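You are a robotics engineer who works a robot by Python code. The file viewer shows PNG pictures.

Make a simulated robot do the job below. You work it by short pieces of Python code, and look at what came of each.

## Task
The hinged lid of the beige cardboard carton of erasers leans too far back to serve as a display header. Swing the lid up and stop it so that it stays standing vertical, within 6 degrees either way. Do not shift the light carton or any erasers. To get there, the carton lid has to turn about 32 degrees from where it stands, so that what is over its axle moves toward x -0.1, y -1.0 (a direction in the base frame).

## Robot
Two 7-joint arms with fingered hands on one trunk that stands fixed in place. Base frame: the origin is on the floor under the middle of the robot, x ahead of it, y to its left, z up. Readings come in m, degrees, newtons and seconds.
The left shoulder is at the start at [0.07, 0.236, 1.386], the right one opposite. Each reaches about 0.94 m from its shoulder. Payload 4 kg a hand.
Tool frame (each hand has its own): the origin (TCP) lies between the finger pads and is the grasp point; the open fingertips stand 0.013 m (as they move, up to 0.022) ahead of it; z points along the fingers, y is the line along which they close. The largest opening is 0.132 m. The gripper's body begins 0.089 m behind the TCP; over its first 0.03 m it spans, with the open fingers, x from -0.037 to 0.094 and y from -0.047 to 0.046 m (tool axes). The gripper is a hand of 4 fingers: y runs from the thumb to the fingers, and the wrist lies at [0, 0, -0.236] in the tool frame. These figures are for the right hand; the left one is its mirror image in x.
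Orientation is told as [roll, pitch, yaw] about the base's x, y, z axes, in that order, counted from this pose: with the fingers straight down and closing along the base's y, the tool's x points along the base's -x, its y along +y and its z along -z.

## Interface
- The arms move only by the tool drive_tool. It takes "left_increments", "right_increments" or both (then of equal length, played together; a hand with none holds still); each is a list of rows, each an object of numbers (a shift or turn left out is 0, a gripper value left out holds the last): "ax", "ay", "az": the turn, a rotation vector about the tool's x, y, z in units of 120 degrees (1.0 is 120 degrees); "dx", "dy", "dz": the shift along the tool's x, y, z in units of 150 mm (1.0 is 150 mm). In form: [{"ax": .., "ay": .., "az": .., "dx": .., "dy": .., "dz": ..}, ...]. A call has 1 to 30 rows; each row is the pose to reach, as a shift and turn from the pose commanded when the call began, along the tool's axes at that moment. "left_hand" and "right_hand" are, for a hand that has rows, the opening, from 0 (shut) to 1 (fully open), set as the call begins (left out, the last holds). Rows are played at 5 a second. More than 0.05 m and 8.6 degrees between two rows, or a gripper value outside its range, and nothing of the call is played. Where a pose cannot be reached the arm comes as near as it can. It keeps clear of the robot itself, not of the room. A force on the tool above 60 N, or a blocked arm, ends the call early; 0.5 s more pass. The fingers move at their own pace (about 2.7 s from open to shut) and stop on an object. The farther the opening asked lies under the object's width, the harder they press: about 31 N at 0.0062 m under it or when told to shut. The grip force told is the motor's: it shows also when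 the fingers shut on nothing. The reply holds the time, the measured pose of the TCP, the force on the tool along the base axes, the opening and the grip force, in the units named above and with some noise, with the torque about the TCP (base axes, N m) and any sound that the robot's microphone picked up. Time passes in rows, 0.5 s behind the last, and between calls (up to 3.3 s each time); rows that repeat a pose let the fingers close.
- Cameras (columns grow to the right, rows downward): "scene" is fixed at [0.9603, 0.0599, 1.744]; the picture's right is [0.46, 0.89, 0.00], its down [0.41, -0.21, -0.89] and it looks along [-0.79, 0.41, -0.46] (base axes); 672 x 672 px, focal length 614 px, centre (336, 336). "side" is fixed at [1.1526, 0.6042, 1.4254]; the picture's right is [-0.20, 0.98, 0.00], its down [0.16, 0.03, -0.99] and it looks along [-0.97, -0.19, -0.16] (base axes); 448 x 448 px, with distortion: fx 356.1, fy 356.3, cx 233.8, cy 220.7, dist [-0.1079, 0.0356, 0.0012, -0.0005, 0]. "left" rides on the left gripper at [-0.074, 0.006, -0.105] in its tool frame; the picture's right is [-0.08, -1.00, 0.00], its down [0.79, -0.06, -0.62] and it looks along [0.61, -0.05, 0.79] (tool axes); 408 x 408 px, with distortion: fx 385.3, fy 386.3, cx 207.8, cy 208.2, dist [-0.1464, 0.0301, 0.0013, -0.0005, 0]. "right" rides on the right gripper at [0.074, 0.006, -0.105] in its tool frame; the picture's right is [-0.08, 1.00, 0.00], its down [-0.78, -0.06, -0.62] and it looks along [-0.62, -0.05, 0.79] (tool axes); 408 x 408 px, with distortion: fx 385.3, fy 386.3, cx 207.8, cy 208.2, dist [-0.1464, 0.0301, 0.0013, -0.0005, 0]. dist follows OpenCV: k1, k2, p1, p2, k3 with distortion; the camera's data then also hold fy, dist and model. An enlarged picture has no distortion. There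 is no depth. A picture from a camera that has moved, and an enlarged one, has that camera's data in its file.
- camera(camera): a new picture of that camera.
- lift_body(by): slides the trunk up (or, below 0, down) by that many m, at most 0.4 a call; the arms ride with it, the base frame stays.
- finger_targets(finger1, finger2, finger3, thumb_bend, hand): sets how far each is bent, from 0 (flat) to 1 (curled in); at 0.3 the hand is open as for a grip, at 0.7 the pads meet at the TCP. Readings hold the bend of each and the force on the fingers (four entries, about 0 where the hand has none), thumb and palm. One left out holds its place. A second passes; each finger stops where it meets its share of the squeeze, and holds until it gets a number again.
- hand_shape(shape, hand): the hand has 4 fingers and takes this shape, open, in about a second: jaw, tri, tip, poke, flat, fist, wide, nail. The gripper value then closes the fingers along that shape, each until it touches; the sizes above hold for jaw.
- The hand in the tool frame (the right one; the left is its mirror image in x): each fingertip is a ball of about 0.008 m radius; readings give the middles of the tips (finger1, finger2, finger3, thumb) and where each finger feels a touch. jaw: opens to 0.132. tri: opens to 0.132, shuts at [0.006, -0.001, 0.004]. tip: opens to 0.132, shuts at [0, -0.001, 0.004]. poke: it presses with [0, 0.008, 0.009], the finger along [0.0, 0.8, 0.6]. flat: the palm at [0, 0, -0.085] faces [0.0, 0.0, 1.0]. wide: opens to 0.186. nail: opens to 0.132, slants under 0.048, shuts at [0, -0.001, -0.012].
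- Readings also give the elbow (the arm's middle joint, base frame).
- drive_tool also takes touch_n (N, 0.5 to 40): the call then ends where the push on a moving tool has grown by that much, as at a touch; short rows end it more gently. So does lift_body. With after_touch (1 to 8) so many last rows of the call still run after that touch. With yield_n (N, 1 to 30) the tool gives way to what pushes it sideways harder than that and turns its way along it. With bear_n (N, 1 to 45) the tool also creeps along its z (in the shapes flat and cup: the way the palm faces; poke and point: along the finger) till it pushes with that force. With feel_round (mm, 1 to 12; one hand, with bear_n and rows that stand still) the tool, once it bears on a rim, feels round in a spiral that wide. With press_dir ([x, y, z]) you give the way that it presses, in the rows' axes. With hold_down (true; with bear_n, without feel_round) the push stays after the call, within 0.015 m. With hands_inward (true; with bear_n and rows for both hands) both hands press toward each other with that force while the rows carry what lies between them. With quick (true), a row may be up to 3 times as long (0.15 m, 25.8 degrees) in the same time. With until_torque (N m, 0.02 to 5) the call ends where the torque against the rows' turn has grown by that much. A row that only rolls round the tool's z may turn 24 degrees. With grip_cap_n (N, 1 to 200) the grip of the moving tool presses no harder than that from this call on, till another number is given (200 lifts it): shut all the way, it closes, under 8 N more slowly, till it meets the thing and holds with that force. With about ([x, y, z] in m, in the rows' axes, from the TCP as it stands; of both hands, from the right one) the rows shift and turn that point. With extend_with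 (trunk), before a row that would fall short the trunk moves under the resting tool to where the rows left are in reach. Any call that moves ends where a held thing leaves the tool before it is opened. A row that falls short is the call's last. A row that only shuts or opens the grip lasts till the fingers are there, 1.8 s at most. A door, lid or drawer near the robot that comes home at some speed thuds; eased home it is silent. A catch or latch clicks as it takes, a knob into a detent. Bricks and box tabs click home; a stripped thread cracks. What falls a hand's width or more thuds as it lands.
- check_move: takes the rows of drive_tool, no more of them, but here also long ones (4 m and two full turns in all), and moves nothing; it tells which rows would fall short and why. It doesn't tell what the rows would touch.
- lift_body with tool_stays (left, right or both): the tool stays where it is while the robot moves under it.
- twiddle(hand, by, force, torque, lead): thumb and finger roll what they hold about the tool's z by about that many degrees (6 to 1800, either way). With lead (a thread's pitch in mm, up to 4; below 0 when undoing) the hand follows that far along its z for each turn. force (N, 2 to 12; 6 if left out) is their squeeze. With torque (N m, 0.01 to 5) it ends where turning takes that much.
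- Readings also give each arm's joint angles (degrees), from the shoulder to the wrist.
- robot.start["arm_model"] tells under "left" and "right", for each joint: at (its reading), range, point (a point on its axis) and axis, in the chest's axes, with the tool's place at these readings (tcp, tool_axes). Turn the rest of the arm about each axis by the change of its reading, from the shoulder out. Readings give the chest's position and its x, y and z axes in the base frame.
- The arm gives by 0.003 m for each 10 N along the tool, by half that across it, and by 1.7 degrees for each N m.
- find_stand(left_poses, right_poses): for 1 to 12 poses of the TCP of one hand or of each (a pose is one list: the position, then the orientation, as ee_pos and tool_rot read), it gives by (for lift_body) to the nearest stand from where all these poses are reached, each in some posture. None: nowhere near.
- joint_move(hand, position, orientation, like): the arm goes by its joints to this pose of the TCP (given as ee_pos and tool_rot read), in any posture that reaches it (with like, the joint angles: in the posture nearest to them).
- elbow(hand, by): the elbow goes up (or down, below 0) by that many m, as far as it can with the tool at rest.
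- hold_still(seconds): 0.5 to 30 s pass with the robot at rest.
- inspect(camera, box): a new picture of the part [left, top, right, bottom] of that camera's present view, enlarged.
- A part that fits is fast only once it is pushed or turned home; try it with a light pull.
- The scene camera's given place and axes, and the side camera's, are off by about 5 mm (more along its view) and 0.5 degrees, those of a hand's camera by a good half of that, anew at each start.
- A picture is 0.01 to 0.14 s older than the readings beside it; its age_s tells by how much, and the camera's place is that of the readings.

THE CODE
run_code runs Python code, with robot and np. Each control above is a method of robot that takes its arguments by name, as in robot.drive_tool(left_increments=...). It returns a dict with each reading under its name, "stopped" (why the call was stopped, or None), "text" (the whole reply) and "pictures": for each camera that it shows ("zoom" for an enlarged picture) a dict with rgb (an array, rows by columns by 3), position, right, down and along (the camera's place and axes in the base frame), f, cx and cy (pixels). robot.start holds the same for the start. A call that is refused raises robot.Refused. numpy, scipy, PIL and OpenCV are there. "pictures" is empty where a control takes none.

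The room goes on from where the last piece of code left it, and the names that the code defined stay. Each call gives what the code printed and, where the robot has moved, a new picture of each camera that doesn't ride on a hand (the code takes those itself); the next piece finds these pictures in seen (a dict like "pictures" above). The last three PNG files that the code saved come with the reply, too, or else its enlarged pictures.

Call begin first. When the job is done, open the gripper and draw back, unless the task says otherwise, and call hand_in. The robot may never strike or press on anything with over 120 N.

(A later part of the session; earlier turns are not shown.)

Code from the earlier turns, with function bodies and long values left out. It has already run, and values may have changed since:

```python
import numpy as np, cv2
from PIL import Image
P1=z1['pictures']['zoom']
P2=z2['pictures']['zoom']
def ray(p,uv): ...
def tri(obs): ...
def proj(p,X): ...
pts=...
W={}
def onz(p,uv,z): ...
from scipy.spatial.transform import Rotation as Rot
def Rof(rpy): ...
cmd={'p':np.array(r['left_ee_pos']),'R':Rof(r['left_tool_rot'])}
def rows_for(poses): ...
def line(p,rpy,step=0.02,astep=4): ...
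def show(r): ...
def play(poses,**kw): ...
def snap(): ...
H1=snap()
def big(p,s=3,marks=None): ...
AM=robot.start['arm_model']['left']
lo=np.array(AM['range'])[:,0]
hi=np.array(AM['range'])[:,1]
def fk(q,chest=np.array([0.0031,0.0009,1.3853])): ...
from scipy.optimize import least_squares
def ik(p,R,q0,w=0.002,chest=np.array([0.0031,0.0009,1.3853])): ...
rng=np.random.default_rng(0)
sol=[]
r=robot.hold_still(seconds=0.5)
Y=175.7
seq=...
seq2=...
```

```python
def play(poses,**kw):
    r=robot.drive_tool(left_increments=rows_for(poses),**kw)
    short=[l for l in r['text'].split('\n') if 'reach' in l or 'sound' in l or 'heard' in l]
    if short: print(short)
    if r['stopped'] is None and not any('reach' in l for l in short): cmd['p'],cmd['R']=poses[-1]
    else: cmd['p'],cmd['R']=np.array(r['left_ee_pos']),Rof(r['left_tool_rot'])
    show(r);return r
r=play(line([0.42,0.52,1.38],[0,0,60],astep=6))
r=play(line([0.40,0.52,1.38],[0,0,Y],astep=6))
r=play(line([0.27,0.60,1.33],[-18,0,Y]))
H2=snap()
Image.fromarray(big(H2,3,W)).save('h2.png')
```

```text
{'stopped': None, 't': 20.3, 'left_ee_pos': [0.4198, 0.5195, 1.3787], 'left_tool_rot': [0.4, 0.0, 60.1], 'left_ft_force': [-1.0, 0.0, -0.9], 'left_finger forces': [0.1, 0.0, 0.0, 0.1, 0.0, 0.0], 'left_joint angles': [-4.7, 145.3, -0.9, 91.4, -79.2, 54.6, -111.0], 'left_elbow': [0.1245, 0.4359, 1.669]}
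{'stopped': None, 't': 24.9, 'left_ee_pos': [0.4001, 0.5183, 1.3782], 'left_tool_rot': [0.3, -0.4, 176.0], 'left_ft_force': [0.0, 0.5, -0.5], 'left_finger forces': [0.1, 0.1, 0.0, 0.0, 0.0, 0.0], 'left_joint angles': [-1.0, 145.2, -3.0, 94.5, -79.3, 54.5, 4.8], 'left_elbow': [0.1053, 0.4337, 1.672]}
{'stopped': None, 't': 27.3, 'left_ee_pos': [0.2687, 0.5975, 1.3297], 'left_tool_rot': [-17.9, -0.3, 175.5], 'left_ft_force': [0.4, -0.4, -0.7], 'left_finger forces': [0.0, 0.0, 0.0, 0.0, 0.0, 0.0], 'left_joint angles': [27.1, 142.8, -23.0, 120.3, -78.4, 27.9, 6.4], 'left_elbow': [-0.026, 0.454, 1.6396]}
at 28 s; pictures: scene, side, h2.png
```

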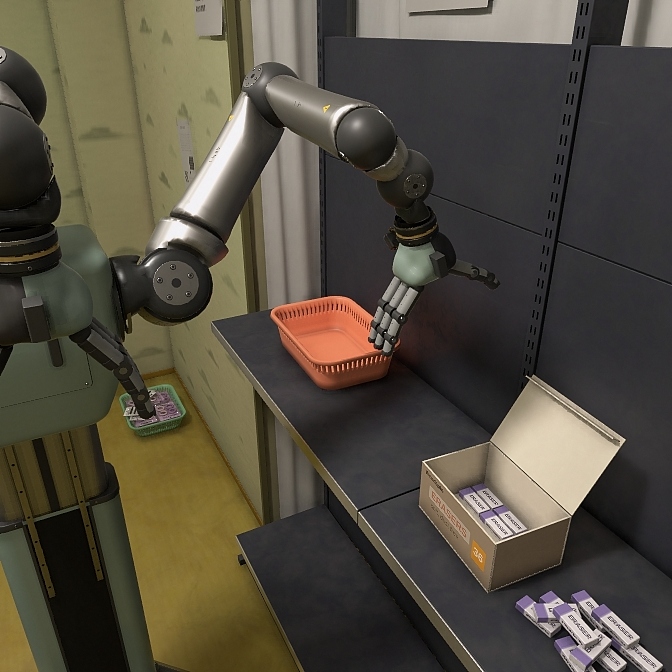

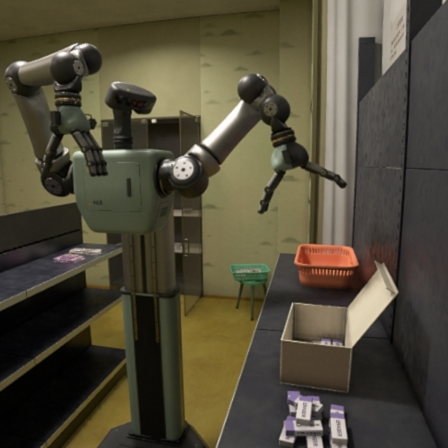

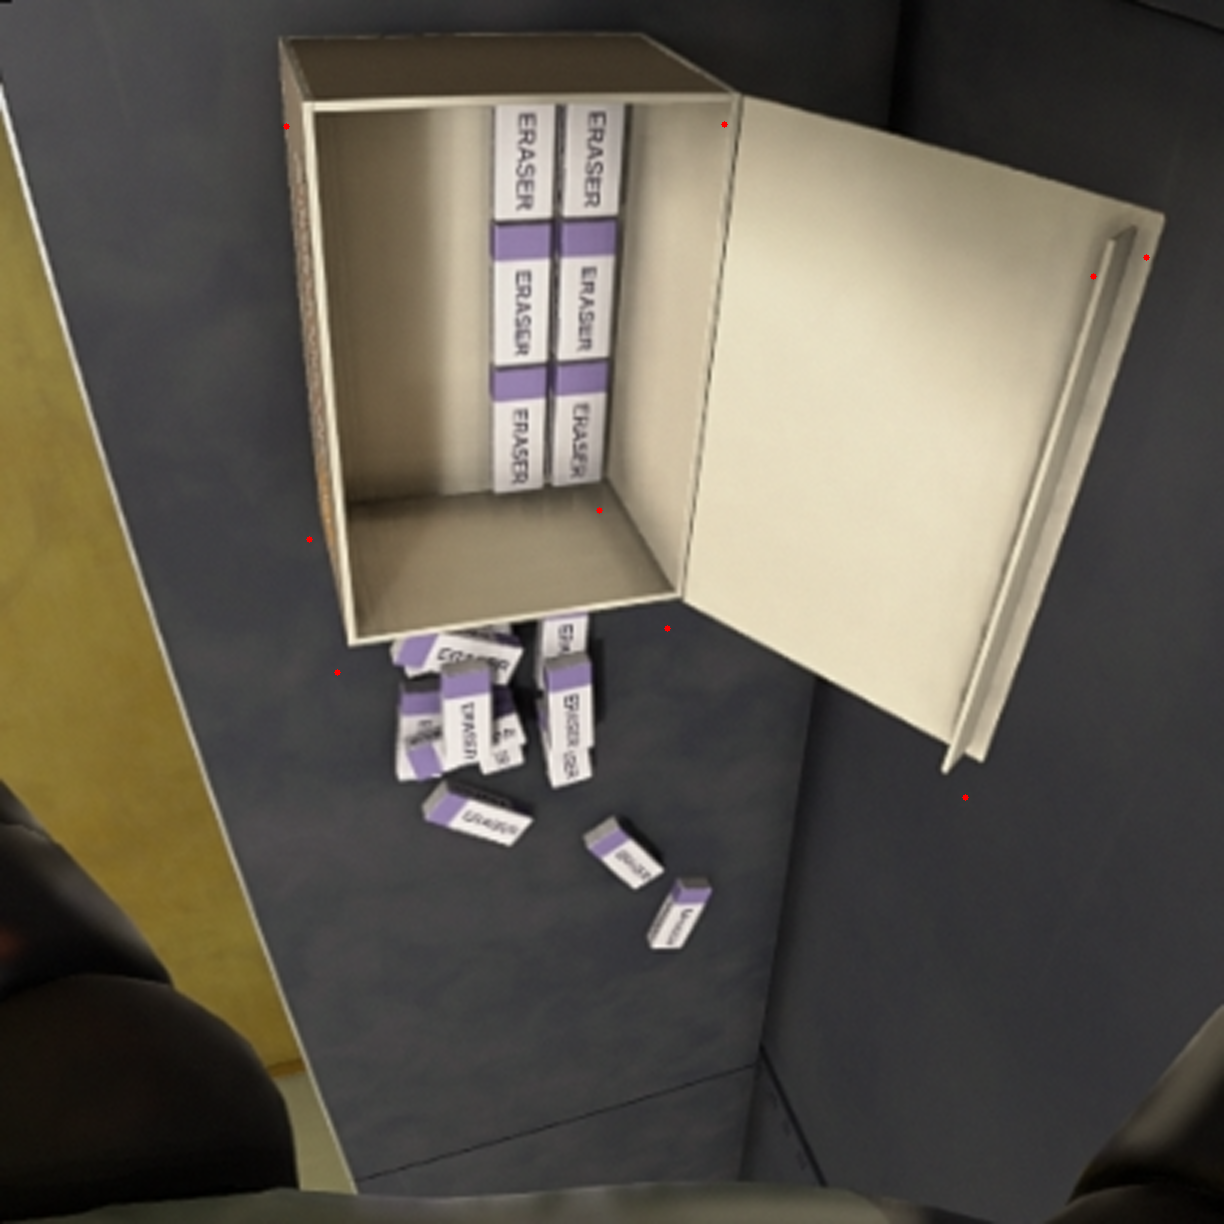

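```python
def s3(uv): return ((uv[0]+0.5)/3-0.5,(uv[1]+0.5)/3-0.5)
o1={k:s3(v) for k,v in dict(A=(738,610),B=(428,543),C=(428,59),D=(826,117),Lf=(130,671),Ln=(22,114),Db=(849,65),Cb=(521,17)).items()}
o2={k:s3(v) for k,v in dict(A=(304,101),B=(741,94),C=(683,598),D=(350,645),Lf=(1165,214),Ln=(984,762),Ab=(279,37),Bb=(642,34)).items()}
os1={k:v[0] for k,v in pts.items() if k!='Ff'};os1['Ab']=(52,409)
os2={k:v[1] for k,v in pts.items() if k!='Ff'}
for k in o1:
    if k in o2: print(k,*tri([(H1,o1[k]),(H2,o2[k])]))
def model(m,ang=None):
    c=m[:3];yaw,L,Wd,H,LL,a=m[3:9]
    if ang is not None:a=np.radians(ang)
    ex=np.array([np.cos(yaw),np.sin(yaw),0]);ey=np.array([-np.sin(yaw),np.cos(yaw),0]);ez=np.array([0,0,1.])
    u=ey*np.sin(a)+ez*np.cos(a)
    M=dict(B=c-ex*L/2,C=c+ex*L/2);M['A']=M['B']-ey*Wd;M['D']=M['C']-ey*Wd
    for k in 'ABCD':M[k+'b']=M[k]-ez*H
    M['Lf']=M['B']+u*LL;M['Ln']=M['C']+u*LL
    return M
def adj(p,e):
    q=dict(p);B=np.array([p['right'],p['down'],p['along']]).T
    q['position']=p['position']+B@e[:3];B2=B@Rot.from_rotvec(e[3:]).as_matrix()
    q['right'],q['down'],q['along']=B2.T;return q
def res(x):
    M=model(x[:9]);out=[]
    for p,o,e,s in ((P1,os1,x[9:15],1.5),(P2,os2,x[15:21],1.5),(H1,o1,x[21:27],0.8),(H2,o2,x[21:27],0.8)):
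        q=adj(p,e)
        for k,uv in o.items(): out+=list((proj(q,M[k])-uv)/s)
    sg=np.r_[[.005,.005,.008],[.009]*3]
    return np.r_[out,x[9:15]/sg,x[15:21]/sg,x[21:27]/(sg*.55)]
x0=np.r_[0.39,0.71,1.07,-0.075,0.206,0.138,0.098,0.142,np.radians(32),np.zeros(18)]
fit=least_squares(res,x0,x_scale=0.01);X=fit.x
print(X[:9],np.degrees(X[[3,8]]),X[9:].reshape(3,6),np.sqrt(np.mean(fit.fun**2)))
print(np.sqrt(np.diag(np.linalg.inv(fit.jac.T@fit.jac)))[:9])
M=model(X[:9]);print(M)
eS,eD,eH=X[9:].reshape(3,6);zs=M['Ab'][2]
for p,us in ((adj(H1,eH),[s3(u) for u in [(329,597),(381,912),(247,75)]]),(adj(H2,eH),[s3(u) for u in [(893,130),(815,685),(760,1045)]]),(adj(P1,eS),[(506,406),(672,530)]),(adj(P2,eD),[(373,282),(448,425)])):
    print([onz(p,u,zs) for u in us])
```

```text
A [0.2774 0.5816 1.0656] [np.float64(0.003672562711348593), np.float64(0.003672562711348635)]
B [0.2865 0.721  1.0668] [np.float64(0.002638414034628213), np.float64(0.0026384140346280304)]
C [0.4909 0.7074 1.0661] [np.float64(0.0033043910423600775), np.float64(0.0033043910423601625)]
D [0.4818 0.5678 1.0663] [np.float64(0.003623778164895175), np.float64(0.0036237781648951408)]
Lf [0.2906 0.7949 1.1878] [np.float64(0.0023102202815732512), np.float64(0.002310220281573043)]
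Ln [0.4956 0.7831 1.1861] [np.float64(0.0029091737216994317), np.float64(0.0029091737216992678)]
[ 0.3889  0.714   1.0671 -0.0698  0.2058  0.1404  0.1005  0.1432  0.5544] [-3.9966 31.7622] [[-0.0005  0.0033  0.0056  0.0107  0.0021  0.0027]
 [ 0.0003  0.0024 -0.0083 -0.0023 -0.0038 -0.0004]
 [-0.0025  0.0016 -0.0029  0.001  -0.0019  0.0022]] 0.4739361157848902
[0.0003 0.0014 0.0037 0.0037 0.0014 0.001  0.001  0.001  0.0055]
{'B': array([0.2863, 0.7212, 1.0671]), 'C': array([0.4916, 0.7068, 1.0671]), 'A': array([0.2765, 0.5811, 1.0671]), 'D': array([0.4818, 0.5668, 1.0671]), 'Ab': array([0.2765, 0.5811, 0.9666]), 'Bb': array([0.2863, 0.7212, 0.9666]), 'Cb': array([0.4916, 0.7068, 0.9666]), 'Db': array([0.4818, 0.5668, 0.9666]), 'Lf': array([0.2915, 0.7963, 1.1888]), 'Ln': array([0.4968, 0.782 , 1.1888])}
[array([0.1656, 0.8368, 0.9666]), array([-0.1261,  0.8378,  0.9666]), array([0.4627, 0.8411, 0.9666])]
[array([0.3329, 0.8393, 0.9666]), array([0.6634, 0.8359, 0.9666]), array([1.0752, 0.8348, 0.9666])]
[array([0.4087, 0.8404, 0.9666]), array([0.5292, 0.846 , 0.9666])]
[array([0.2789, 0.8395, 0.9666]), array([0.4723, 0.8437, 0.9666])]
at 28 s; pictures: none, as the robot has not moved
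```

```python
robot.hand_shape(shape='jaw',hand='left')
robot.finger_targets(finger1=0,finger2=0,finger3=0,thumb_bend=0.74,hand='left')
r=robot.hold_still(seconds=1.5)
print(r['left_bend'],r['left_fingertips'])
Hc=X[:3].copy();yaw=X[3];ex=np.array([np.cos(yaw),np.sin(yaw),0]);ey=np.array([-np.sin(yaw),np.cos(yaw),0]);ez=np.array([0,0,1.])
Y=180+np.degrees(yaw);RPY=[-30,0,Y]
tip=np.array(r['left_fingertips'][3])
def lidpt(a,u,n):
    a=np.radians(a);return Hc+u*(ey*np.sin(a)+ez*np.cos(a))+n*(ey*np.cos(a)-ez*np.sin(a))
def tcp_for(t,rpy): return np.array(t)-Rof(rpy)@tip
print(lidpt(31.8,0.143,0),lidpt(31.8,0.143,0.014),lidpt(31.8,0.128,0.014))
r=play(line(tcp_for([0.39,0.74,1.29],RPY),RPY))
r=play(line(tcp_for([0.394,0.785,1.235],RPY),RPY,step=0.01))
def look():
    a=robot.inspect(camera='side',box=[310,200,430,320])['pictures']['zoom']
    b=robot.inspect(camera='scene',box=[470,300,670,500])['pictures']['zoom']
    c=robot.camera(camera='left')['pictures']['left']
    Image.fromarray(np.hstack([cv2.resize(p['rgb'],(672,672),interpolation=cv2.INTER_CUBIC) for p in (a,b,c)])).save('v.png')
    return a,b,c
a,b,c=look()
```

```text
[0.0, 0.0, 0.0, 0.74] [[-0.0224, 0.1043, -0.013], [0.0003, 0.1035, -0.0124], [0.0228, 0.1043, -0.0126], [0.0003, -0.0035, 0.0]]
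[0.3942 0.7892 1.1886] [0.395  0.801  1.1812] [0.3945 0.7931 1.1685]
{'stopped': None, 't': 33.9, 'left_ee_pos': [0.387, 0.7353, 1.2877], 'left_tool_rot': [-29.8, -0.3, 176.1], 'left_ft_force': [-0.2, 0.7, 0.2], 'left_finger forces': [0.0, 0.1, 0.1, 0.0, 0.0, 0.1], 'left_joint angles': [-1.6, 133.4, -17.8, 94.1, -68.1, 11.9, 2.0], 'left_elbow': [0.1076, 0.4927, 1.6187]}
{'stopped': None, 't': 36.0, 'left_ee_pos': [0.3926, 0.7803, 1.2324], 'left_tool_rot': [-29.8, -0.3, 176.1], 'left_ft_force': [-0.1, 0.2, -0.4], 'left_finger forces': [0.0, 0.0, 0.1, 0.0, 0.0, 0.1], 'left_joint angles': [-7.5, 127.4, -19.7, 87.2, -62.3, 8.4, -1.2], 'left_elbow': [0.1266, 0.5173, 1.583]}
at 36 s; pictures: scene, side
```

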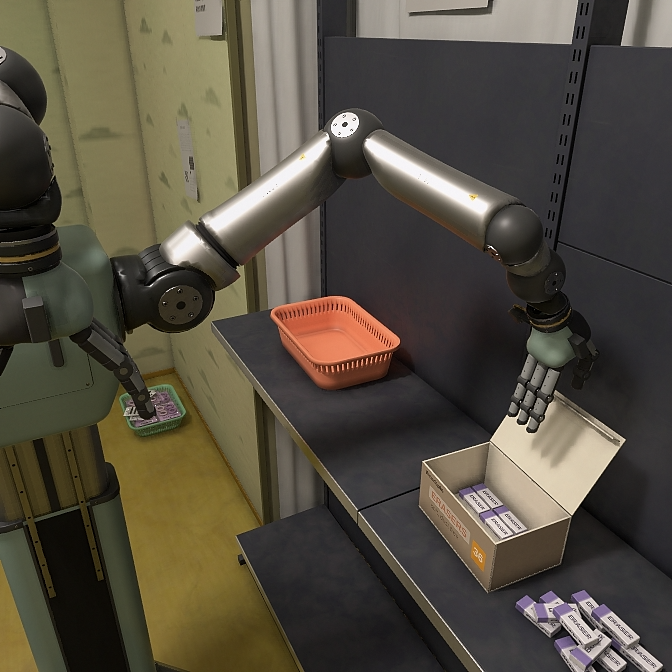

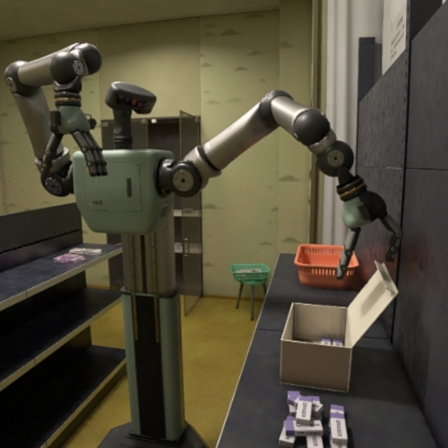

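View /workdir/runs/start0/v.png

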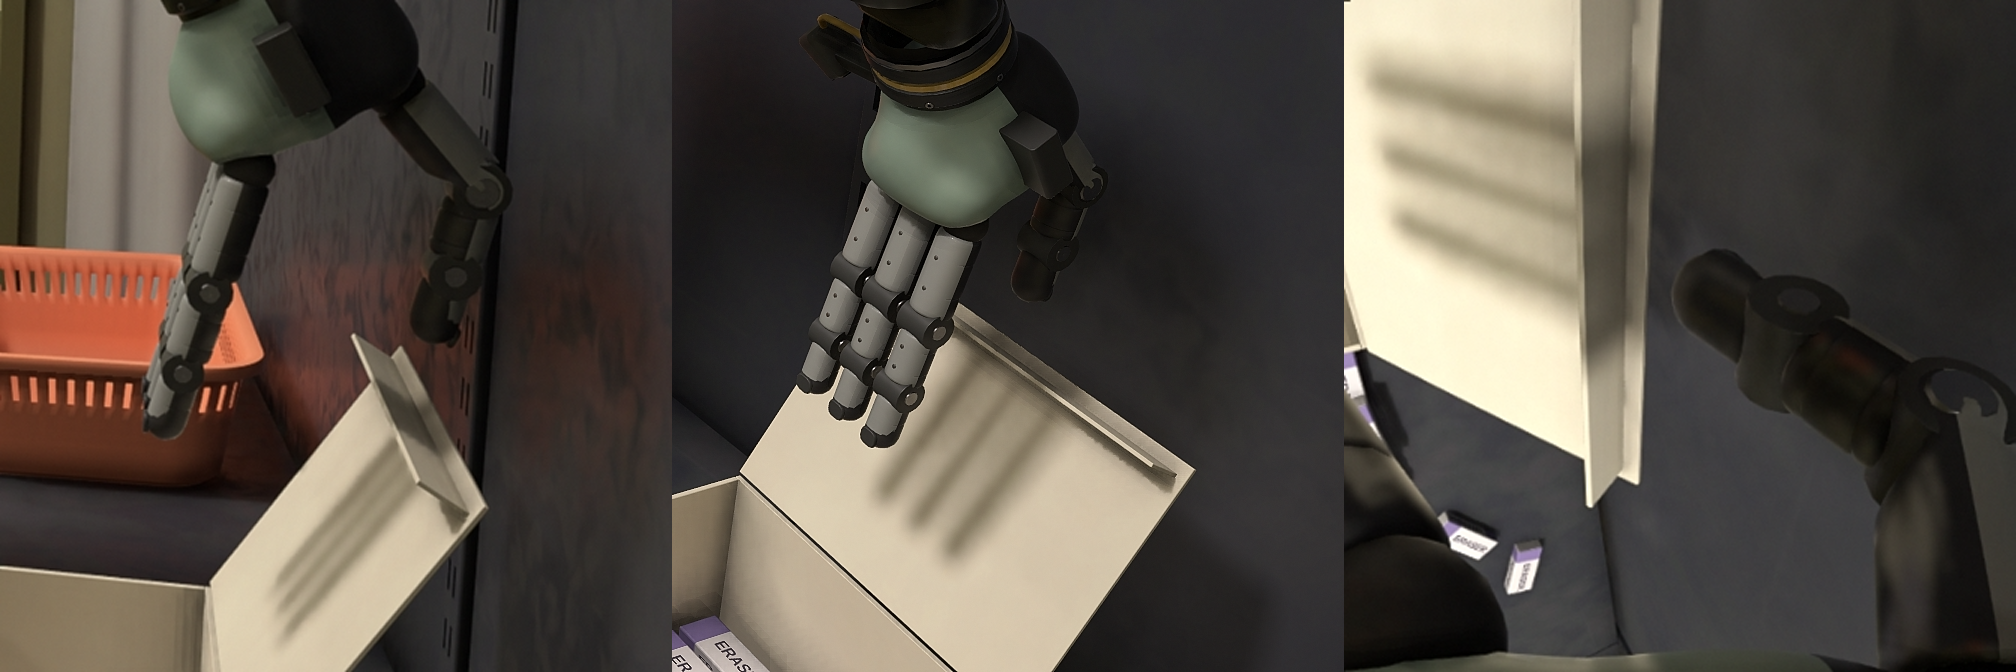

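```python
r=robot.hold_still(seconds=0.5);show(r)
pp=np.array(r['left_ee_pos']);RR=Rof(r['left_tool_rot'])
def sc(uv,p): s=672/p['rgb'].shape[0];return ((uv[0]+.5)/s-.5,(uv[1]+.5)/s-.5)
A_,B_,C_=adj(a,eD),adj(b,eS),adj(c,eH)
def onplane(p,uv,p0,n):
    o,d=ray(p,uv);return o+d*((p0-o)@n)/(d@n)
for nm,ua,uc in (('knuckle',(485,190),(614,390)),('distal',(457,277),(454,299))):
    Xa=onplane(A_,sc(ua,a),pp+RR[:,0]*0.011,RR[:,0]);Xc=onplane(C_,sc(uc,c),pp-RR[:,0]*0.011,RR[:,0])
    print(nm,Xa,Xc,RR.T@(Xa-pp),RR.T@(Xc-pp))
print('outer',onplane(A_,sc((512,190),a),pp+RR[:,0]*0.011,RR[:,0]))
T=pp+RR@tip
print(T,proj(A_,T)*1.5,proj(B_,T),proj(C_,T)*672/408)
for k in ('Lf','Ln','B','C'): print(k,proj(A_,M[k])*1.5,proj(B_,M[k]),proj(C_,M[k])*672/408)
```

```text
{'stopped': None, 't': 36.5, 'left_ee_pos': [0.3927, 0.7804, 1.2323], 'left_tool_rot': [-29.8, -0.3, 176.1], 'left_ft_force': [-0.2, 0.7, 0.5], 'left_finger forces': [0.0, 0.0, 0.0, 0.1, 0.0, 0.0], 'left_joint angles': [-7.5, 127.4, -19.7, 87.2, -62.3, 8.4, -1.2], 'left_elbow': [0.1266, 0.5173, 1.583]}
knuckle [0.4052 0.7975 1.2831] [0.3832 0.7993 1.2817] [ 0.011  -0.0408 -0.0352] [-0.011  -0.0403 -0.0338]
distal [0.4045 0.7901 1.2485] [0.3825 0.7907 1.2501] [ 0.011  -0.0171 -0.0089] [-0.011  -0.0171 -0.0107]
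outer [0.4058 0.8068 1.2836]
[0.3932 0.7834 1.234 ] [429.0857 304.953 ] [360.9098 272.3029] [372.2144 310.8461]
Lf [400.7455 347.1909] [213.285  251.1542] [ 322.5891 -271.5887]
Ln [484.2666 508.8154] [521.8884 469.1954] [289.8894 477.6448]
B [209.7509 586.3799] [ 67.6047 475.5803] [-110.7304 -229.1889]
C [233.8729 807.0179] [340.6655 727.2942] [ 21.7567 341.5365]
at 36 s; pictures: scene, side
```

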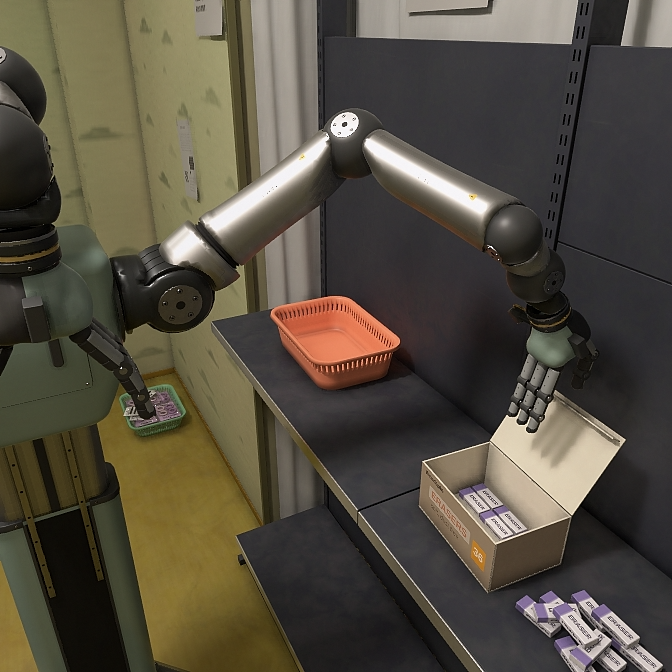

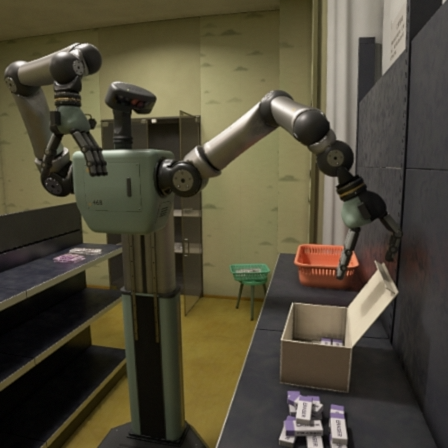

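```python
cnt=[0]
def look():
    a=robot.inspect(camera='side',box=[300,220,420,340])['pictures']['zoom']
    b=robot.inspect(camera='scene',box=[410,340,660,590])['pictures']['zoom']
    c=robot.camera(camera='left')['pictures']['left']
    cnt[0]+=1
    g=lambda im:(255*(im/255.)**0.7).astype(np.uint8)
    Image.fromarray(g(np.hstack([cv2.resize(p['rgb'],(672,672),interpolation=cv2.INTER_CUBIC) for p in (a,b,c)]))).save(f'look{cnt[0]}.png')
    return a,b,c
RPY=[-37,0,Y]
r=play(line(tcp_for([0.395,0.806,1.23],RPY),RPY,step=0.005,astep=2),touch_n=4)
r=play(line(tcp_for([0.395,0.807,1.195],RPY),RPY,step=0.005),touch_n=4)
print(np.array(r['left_ee_pos'])+Rof(r['left_tool_rot'])@tip)
a,b,c=look()
```

```text
{'stopped': None, 't': 37.9, 'left_ee_pos': [0.3932, 0.8022, 1.2262], 'left_tool_rot': [-36.8, 0.0, 176.0], 'left_ft_force': [-0.6, -0.2, 0.3], 'left_finger forces': [0.0, 0.0, 0.1, 0.1, 0.0, 0.0], 'left_joint angles': [-8.2, 126.8, -21.3, 89.1, -59.7, -0.2, 1.1], 'left_elbow': [0.1276, 0.5192, 1.5765]}
{'stopped': None, 't': 40.7, 'left_ee_pos': [0.3933, 0.8025, 1.193], 'left_tool_rot': [-36.8, 0.0, 176.1], 'left_ft_force': [-1.1, -0.3, -0.2], 'left_finger forces': [0.0, 0.1, 0.0, 0.0, 0.0, 0.0], 'left_joint angles': [-10.8, 124.1, -21.1, 89.4, -57.9, -3.2, 2.3], 'left_elbow': [0.1346, 0.5315, 1.5609]}
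[0.3938 0.8053 1.1951]
at 41 s; pictures: scene, side
```

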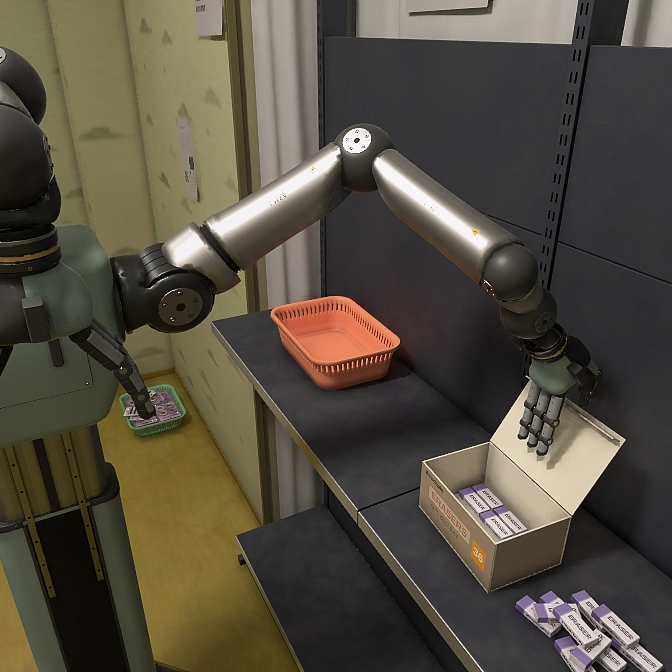

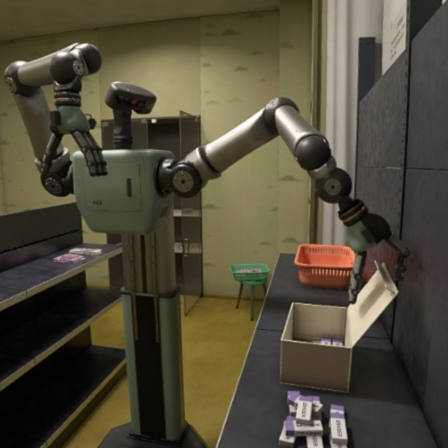

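View /workdir/runs/start0/look1.png

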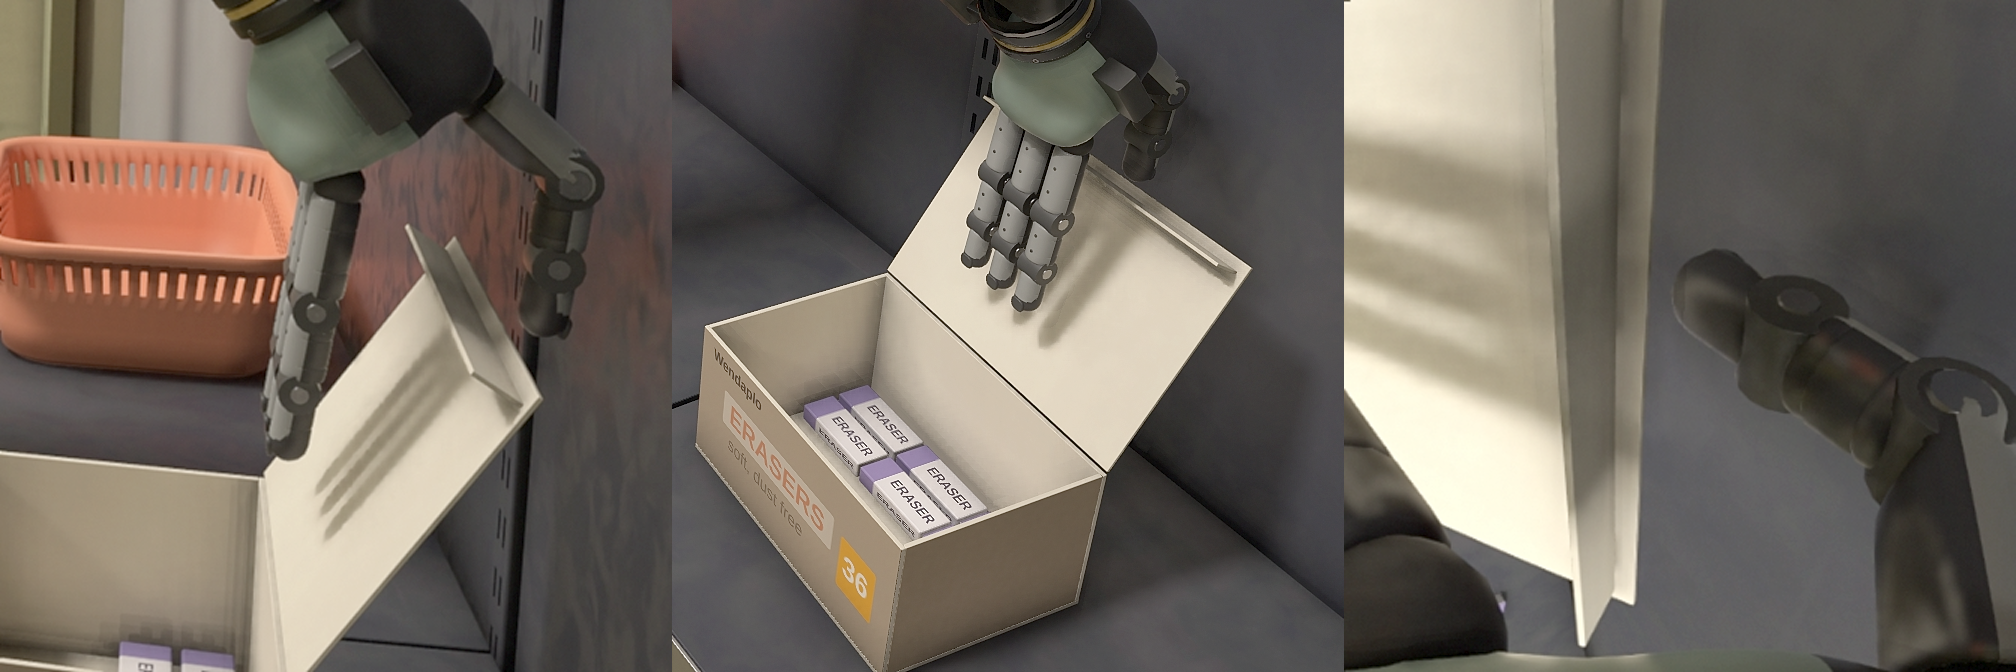

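```python
def tippose(a,u,n): return (tcp_for(lidpt(a,u,n),RPY),Rof(RPY))
def where(r):
    T=np.array(r['left_ee_pos'])+Rof(r['left_tool_rot'])@np.array(r['left_fingertips'][3]);d=T-Hc
    print('tip',T,'radius',np.hypot(d@ey,d@ez),'ang',np.degrees(np.arctan2(d@ey,d@ez)))
r=play(line(tcp_for([0.395,0.807,1.184],RPY),RPY,step=0.004),touch_n=3)
r=play(line(tippose(31.8,0.134,0.017)[0],RPY,step=0.003),touch_n=3)
where(r)
r=play([tippose(a_,0.134,0.010) for a_ in np.arange(34,21.9,-0.75)],touch_n=3)
where(r)
a,b,c=look()
_=cv2.imread(f'look{cnt[0]}.png');cv2.imwrite('cur_a.png',_)
```

```text
{'stopped': None, 't': 41.7, 'left_ee_pos': [0.3942, 0.8032, 1.1821], 'left_tool_rot': [-36.8, 0.0, 176.1], 'left_ft_force': [0.2, 0.0, -0.3], 'left_finger forces': [0.0, 0.1, 0.1, 0.0, 0.0, 0.1], 'left_joint angles': [-11.9, 123.2, -20.7, 89.3, -57.3, -4.2, 2.8], 'left_elbow': [0.136, 0.5333, 1.5563]}
{'stopped': None, 't': 43.0, 'left_ee_pos': [0.3935, 0.7953, 1.17], 'left_tool_rot': [-36.8, 0.0, 176.1], 'left_ft_force': [0.2, 0.1, 0.5], 'left_finger forces': [0.1, 0.0, 0.0, 0.0, 0.0, 0.0], 'left_joint angles': [-12.2, 122.5, -20.7, 91.1, -57.3, -5.8, 4.3], 'left_elbow': [0.1348, 0.5361, 1.553]}
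tip [0.394  0.7981 1.1721] radius 0.13463714562917264 ang 38.73494680122017
{'stopped': None, 't': 46.7, 'left_ee_pos': [0.3929, 0.7702, 1.1848], 'left_tool_rot': [-36.8, 0.0, 176.0], 'left_ft_force': [0.3, 0.8, -0.3], 'left_finger forces': [0.0, 0.1, 0.0, 0.1, 0.0, 0.0], 'left_joint angles': [-9.8, 125.4, -20.9, 96.4, -59.2, -5.4, 8.0], 'left_elbow': [0.1315, 0.5263, 1.5729]}
tip [0.3934 0.773  1.1869] radius 0.13363391718491696 ang 26.278156371537214
at 47 s; pictures: scene, side
```

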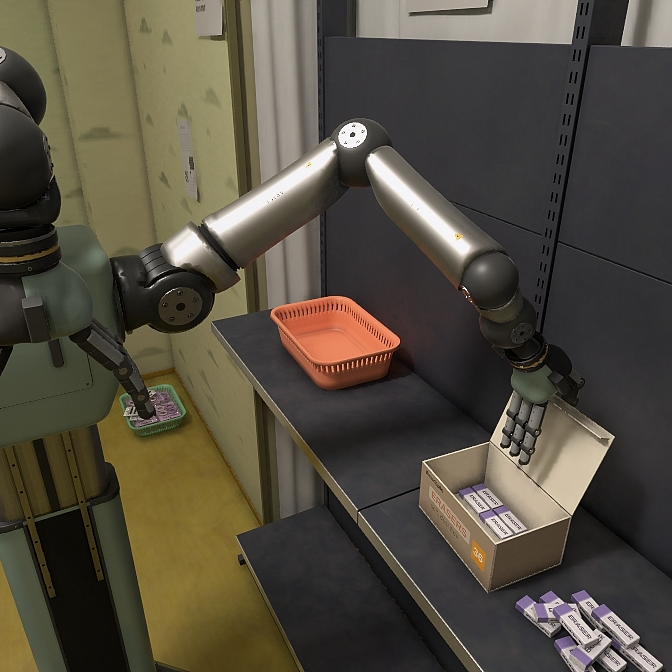

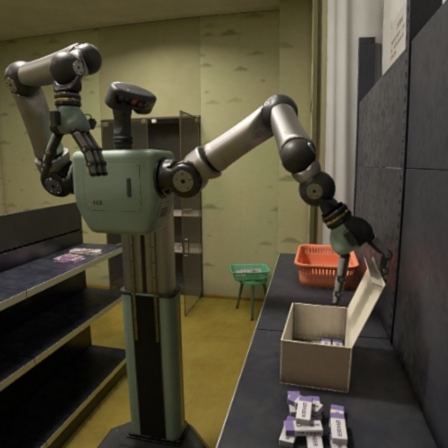

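View /workdir/runs/start0/look2.png

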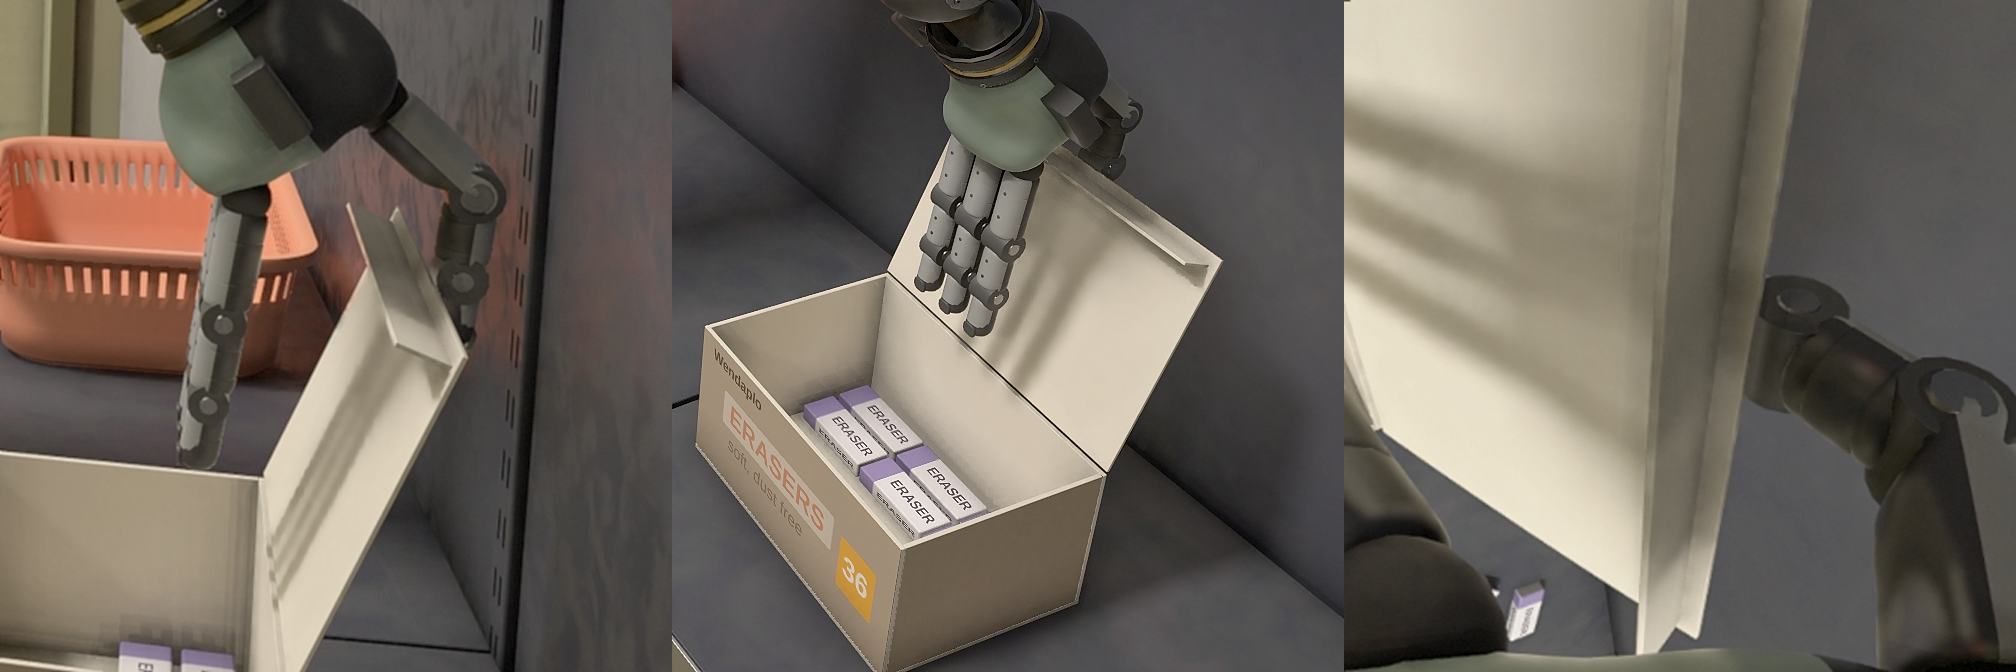

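```python
from scipy.optimize import minimize_scalar
def angle(p,e,key,uv):
    q=adj(p,e);f=lambda t:np.linalg.norm(proj(q,model(X[:9],t)[key])-np.array(uv))
    s=minimize_scalar(f,bounds=(-30,45),method='bounded');return round(s.x,2),round(s.fun,2)
print(angle(a,eD,'Ln',sc((468,356),a)),angle(a,eD,'Lf',sc((397,206),a)),angle(b,eS,'Ln',(1222-672,260)))
r=play([tippose(a_,0.134,0.010) for a_ in np.arange(21.25,5.9,-0.75)],touch_n=3)
where(r)
a,b,c=look()
```

```text
(np.float64(21.05), np.float64(3.13)) (np.float64(20.44), np.float64(0.84)) (np.float64(20.92), np.float64(0.53))
{'stopped': None, 't': 51.3, 'left_ee_pos': [0.3885, 0.735, 1.1974], 'left_tool_rot': [-36.9, 0.0, 176.2], 'left_ft_force': [-0.6, 0.4, 1.1], 'left_finger forces': [0.1, 0.1, 0.0, 0.0, 0.1, 0.0], 'left_joint angles': [-7.2, 127.5, -19.6, 103.0, -62.8, -5.8, 13.0], 'left_elbow': [0.1222, 0.5145, 1.5829]}
tip [0.389  0.7378 1.1995] radius 0.13453950710639034 ang 10.16325048456506
at 51 s; pictures: scene, side
```

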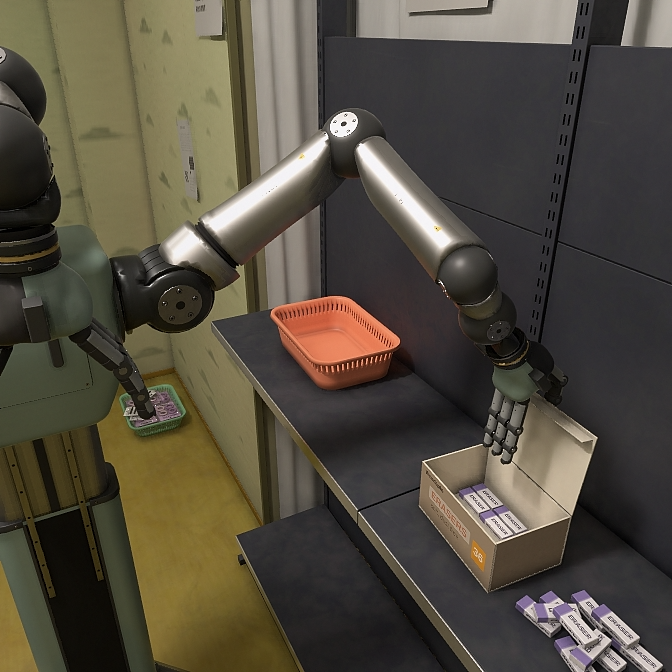

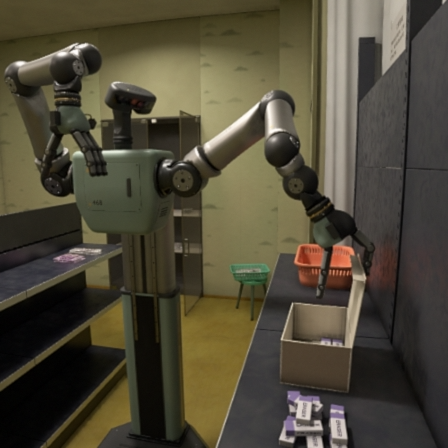

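View /workdir/runs/start0/look3.png

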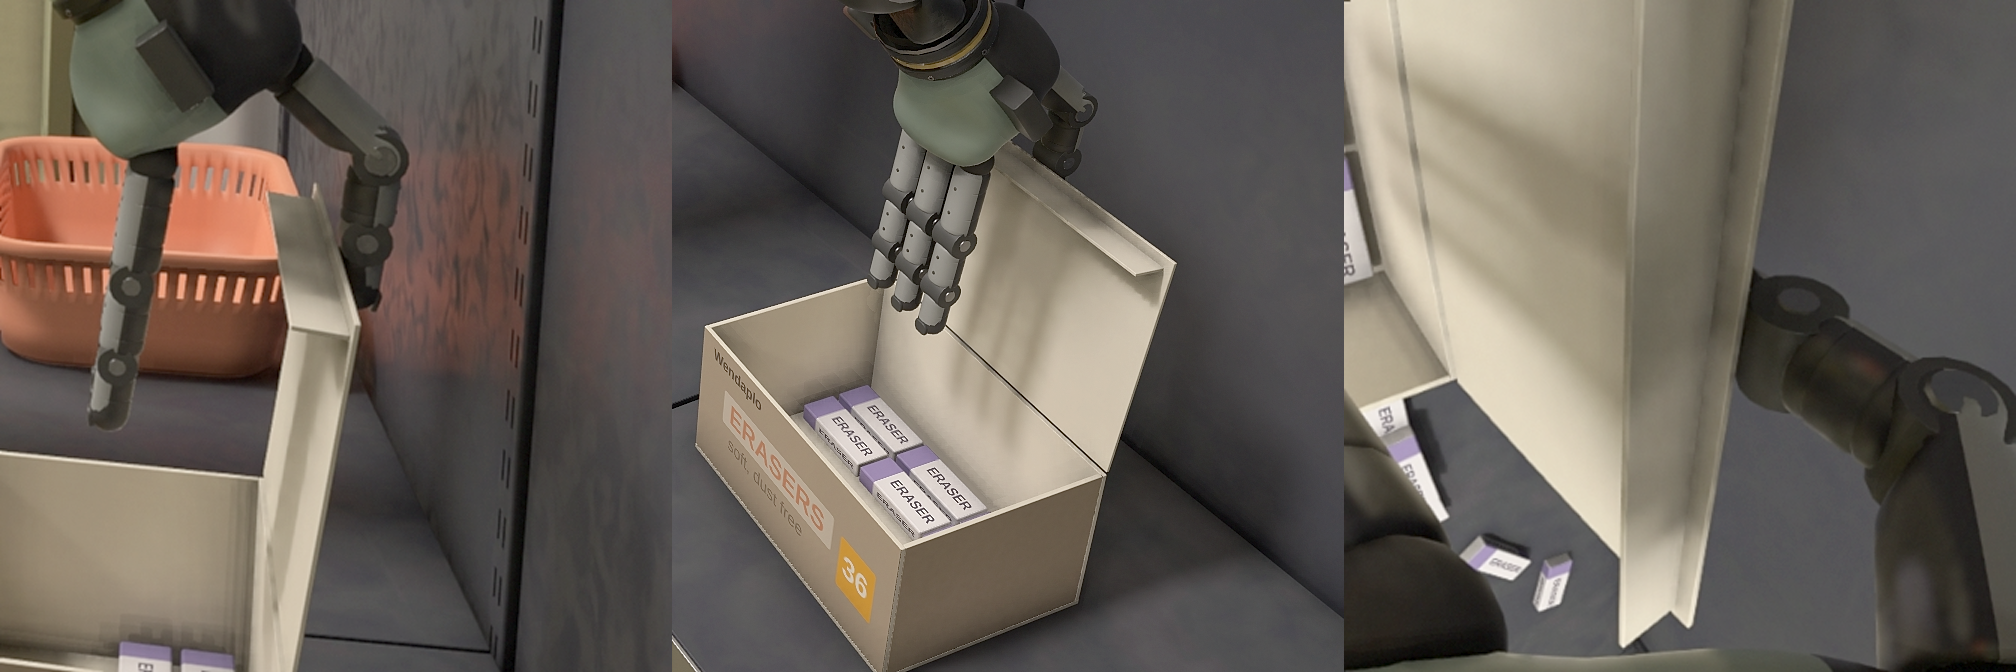

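```python
ms=[angle(a,eD,'Ln',sc((360,325),a)),angle(a,eD,'Lf',sc((317,184),a)),angle(b,eS,'Ln',(1176-672,262))]
print(ms)
left=float(np.mean([m[0] for m in ms]));print(left)
goal=6.25-left
assert -1<goal<4
r=play([tippose(a_,0.134,0.010) for a_ in np.linspace(6.25,goal,11)[1:]],touch_n=3)
where(r)
a0,b0,c0=look()
r=play([tippose(a_,0.134,0.010) for a_ in np.linspace(goal,goal+6,7)[1:]])
robot.hold_still(seconds=2)
a,b,c=look()
```

```text
[(np.float64(6.53), np.float64(1.67)), (np.float64(6.29), np.float64(0.29)), (np.float64(6.67), np.float64(1.09))]
6.496666666666667
{'stopped': None, 't': 53.8, 'left_ee_pos': [0.388, 0.7185, 1.1988], 'left_tool_rot': [-36.8, 0.0, 176.1], 'left_ft_force': [-0.2, -0.6, 0.4], 'left_finger forces': [0.1, 0.0, 0.1, 0.0, 0.1, 0.1], 'left_joint angles': [-7.1, 128.1, -18.5, 105.6, -64.1, -6.1, 15.4], 'left_elbow': [0.1238, 0.5159, 1.5865]}
tip [0.3885 0.7213 1.2009] radius 0.13401971408781452 ang 3.100325805495013
{'stopped': None, 't': 55.3, 'left_ee_pos': [0.3888, 0.7338, 1.1963], 'left_tool_rot': [-36.8, 0.0, 176.2], 'left_ft_force': [-0.5, 0.1, 0.0], 'left_finger forces': [0.0, 0.0, 0.0, 0.0, 0.0, 0.1], 'left_joint angles': [-7.4, 127.4, -19.3, 103.0, -63.0, -5.9, 13.1], 'left_elbow': [0.1236, 0.5185, 1.5813]}
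at 57 s; pictures: scene, side
```

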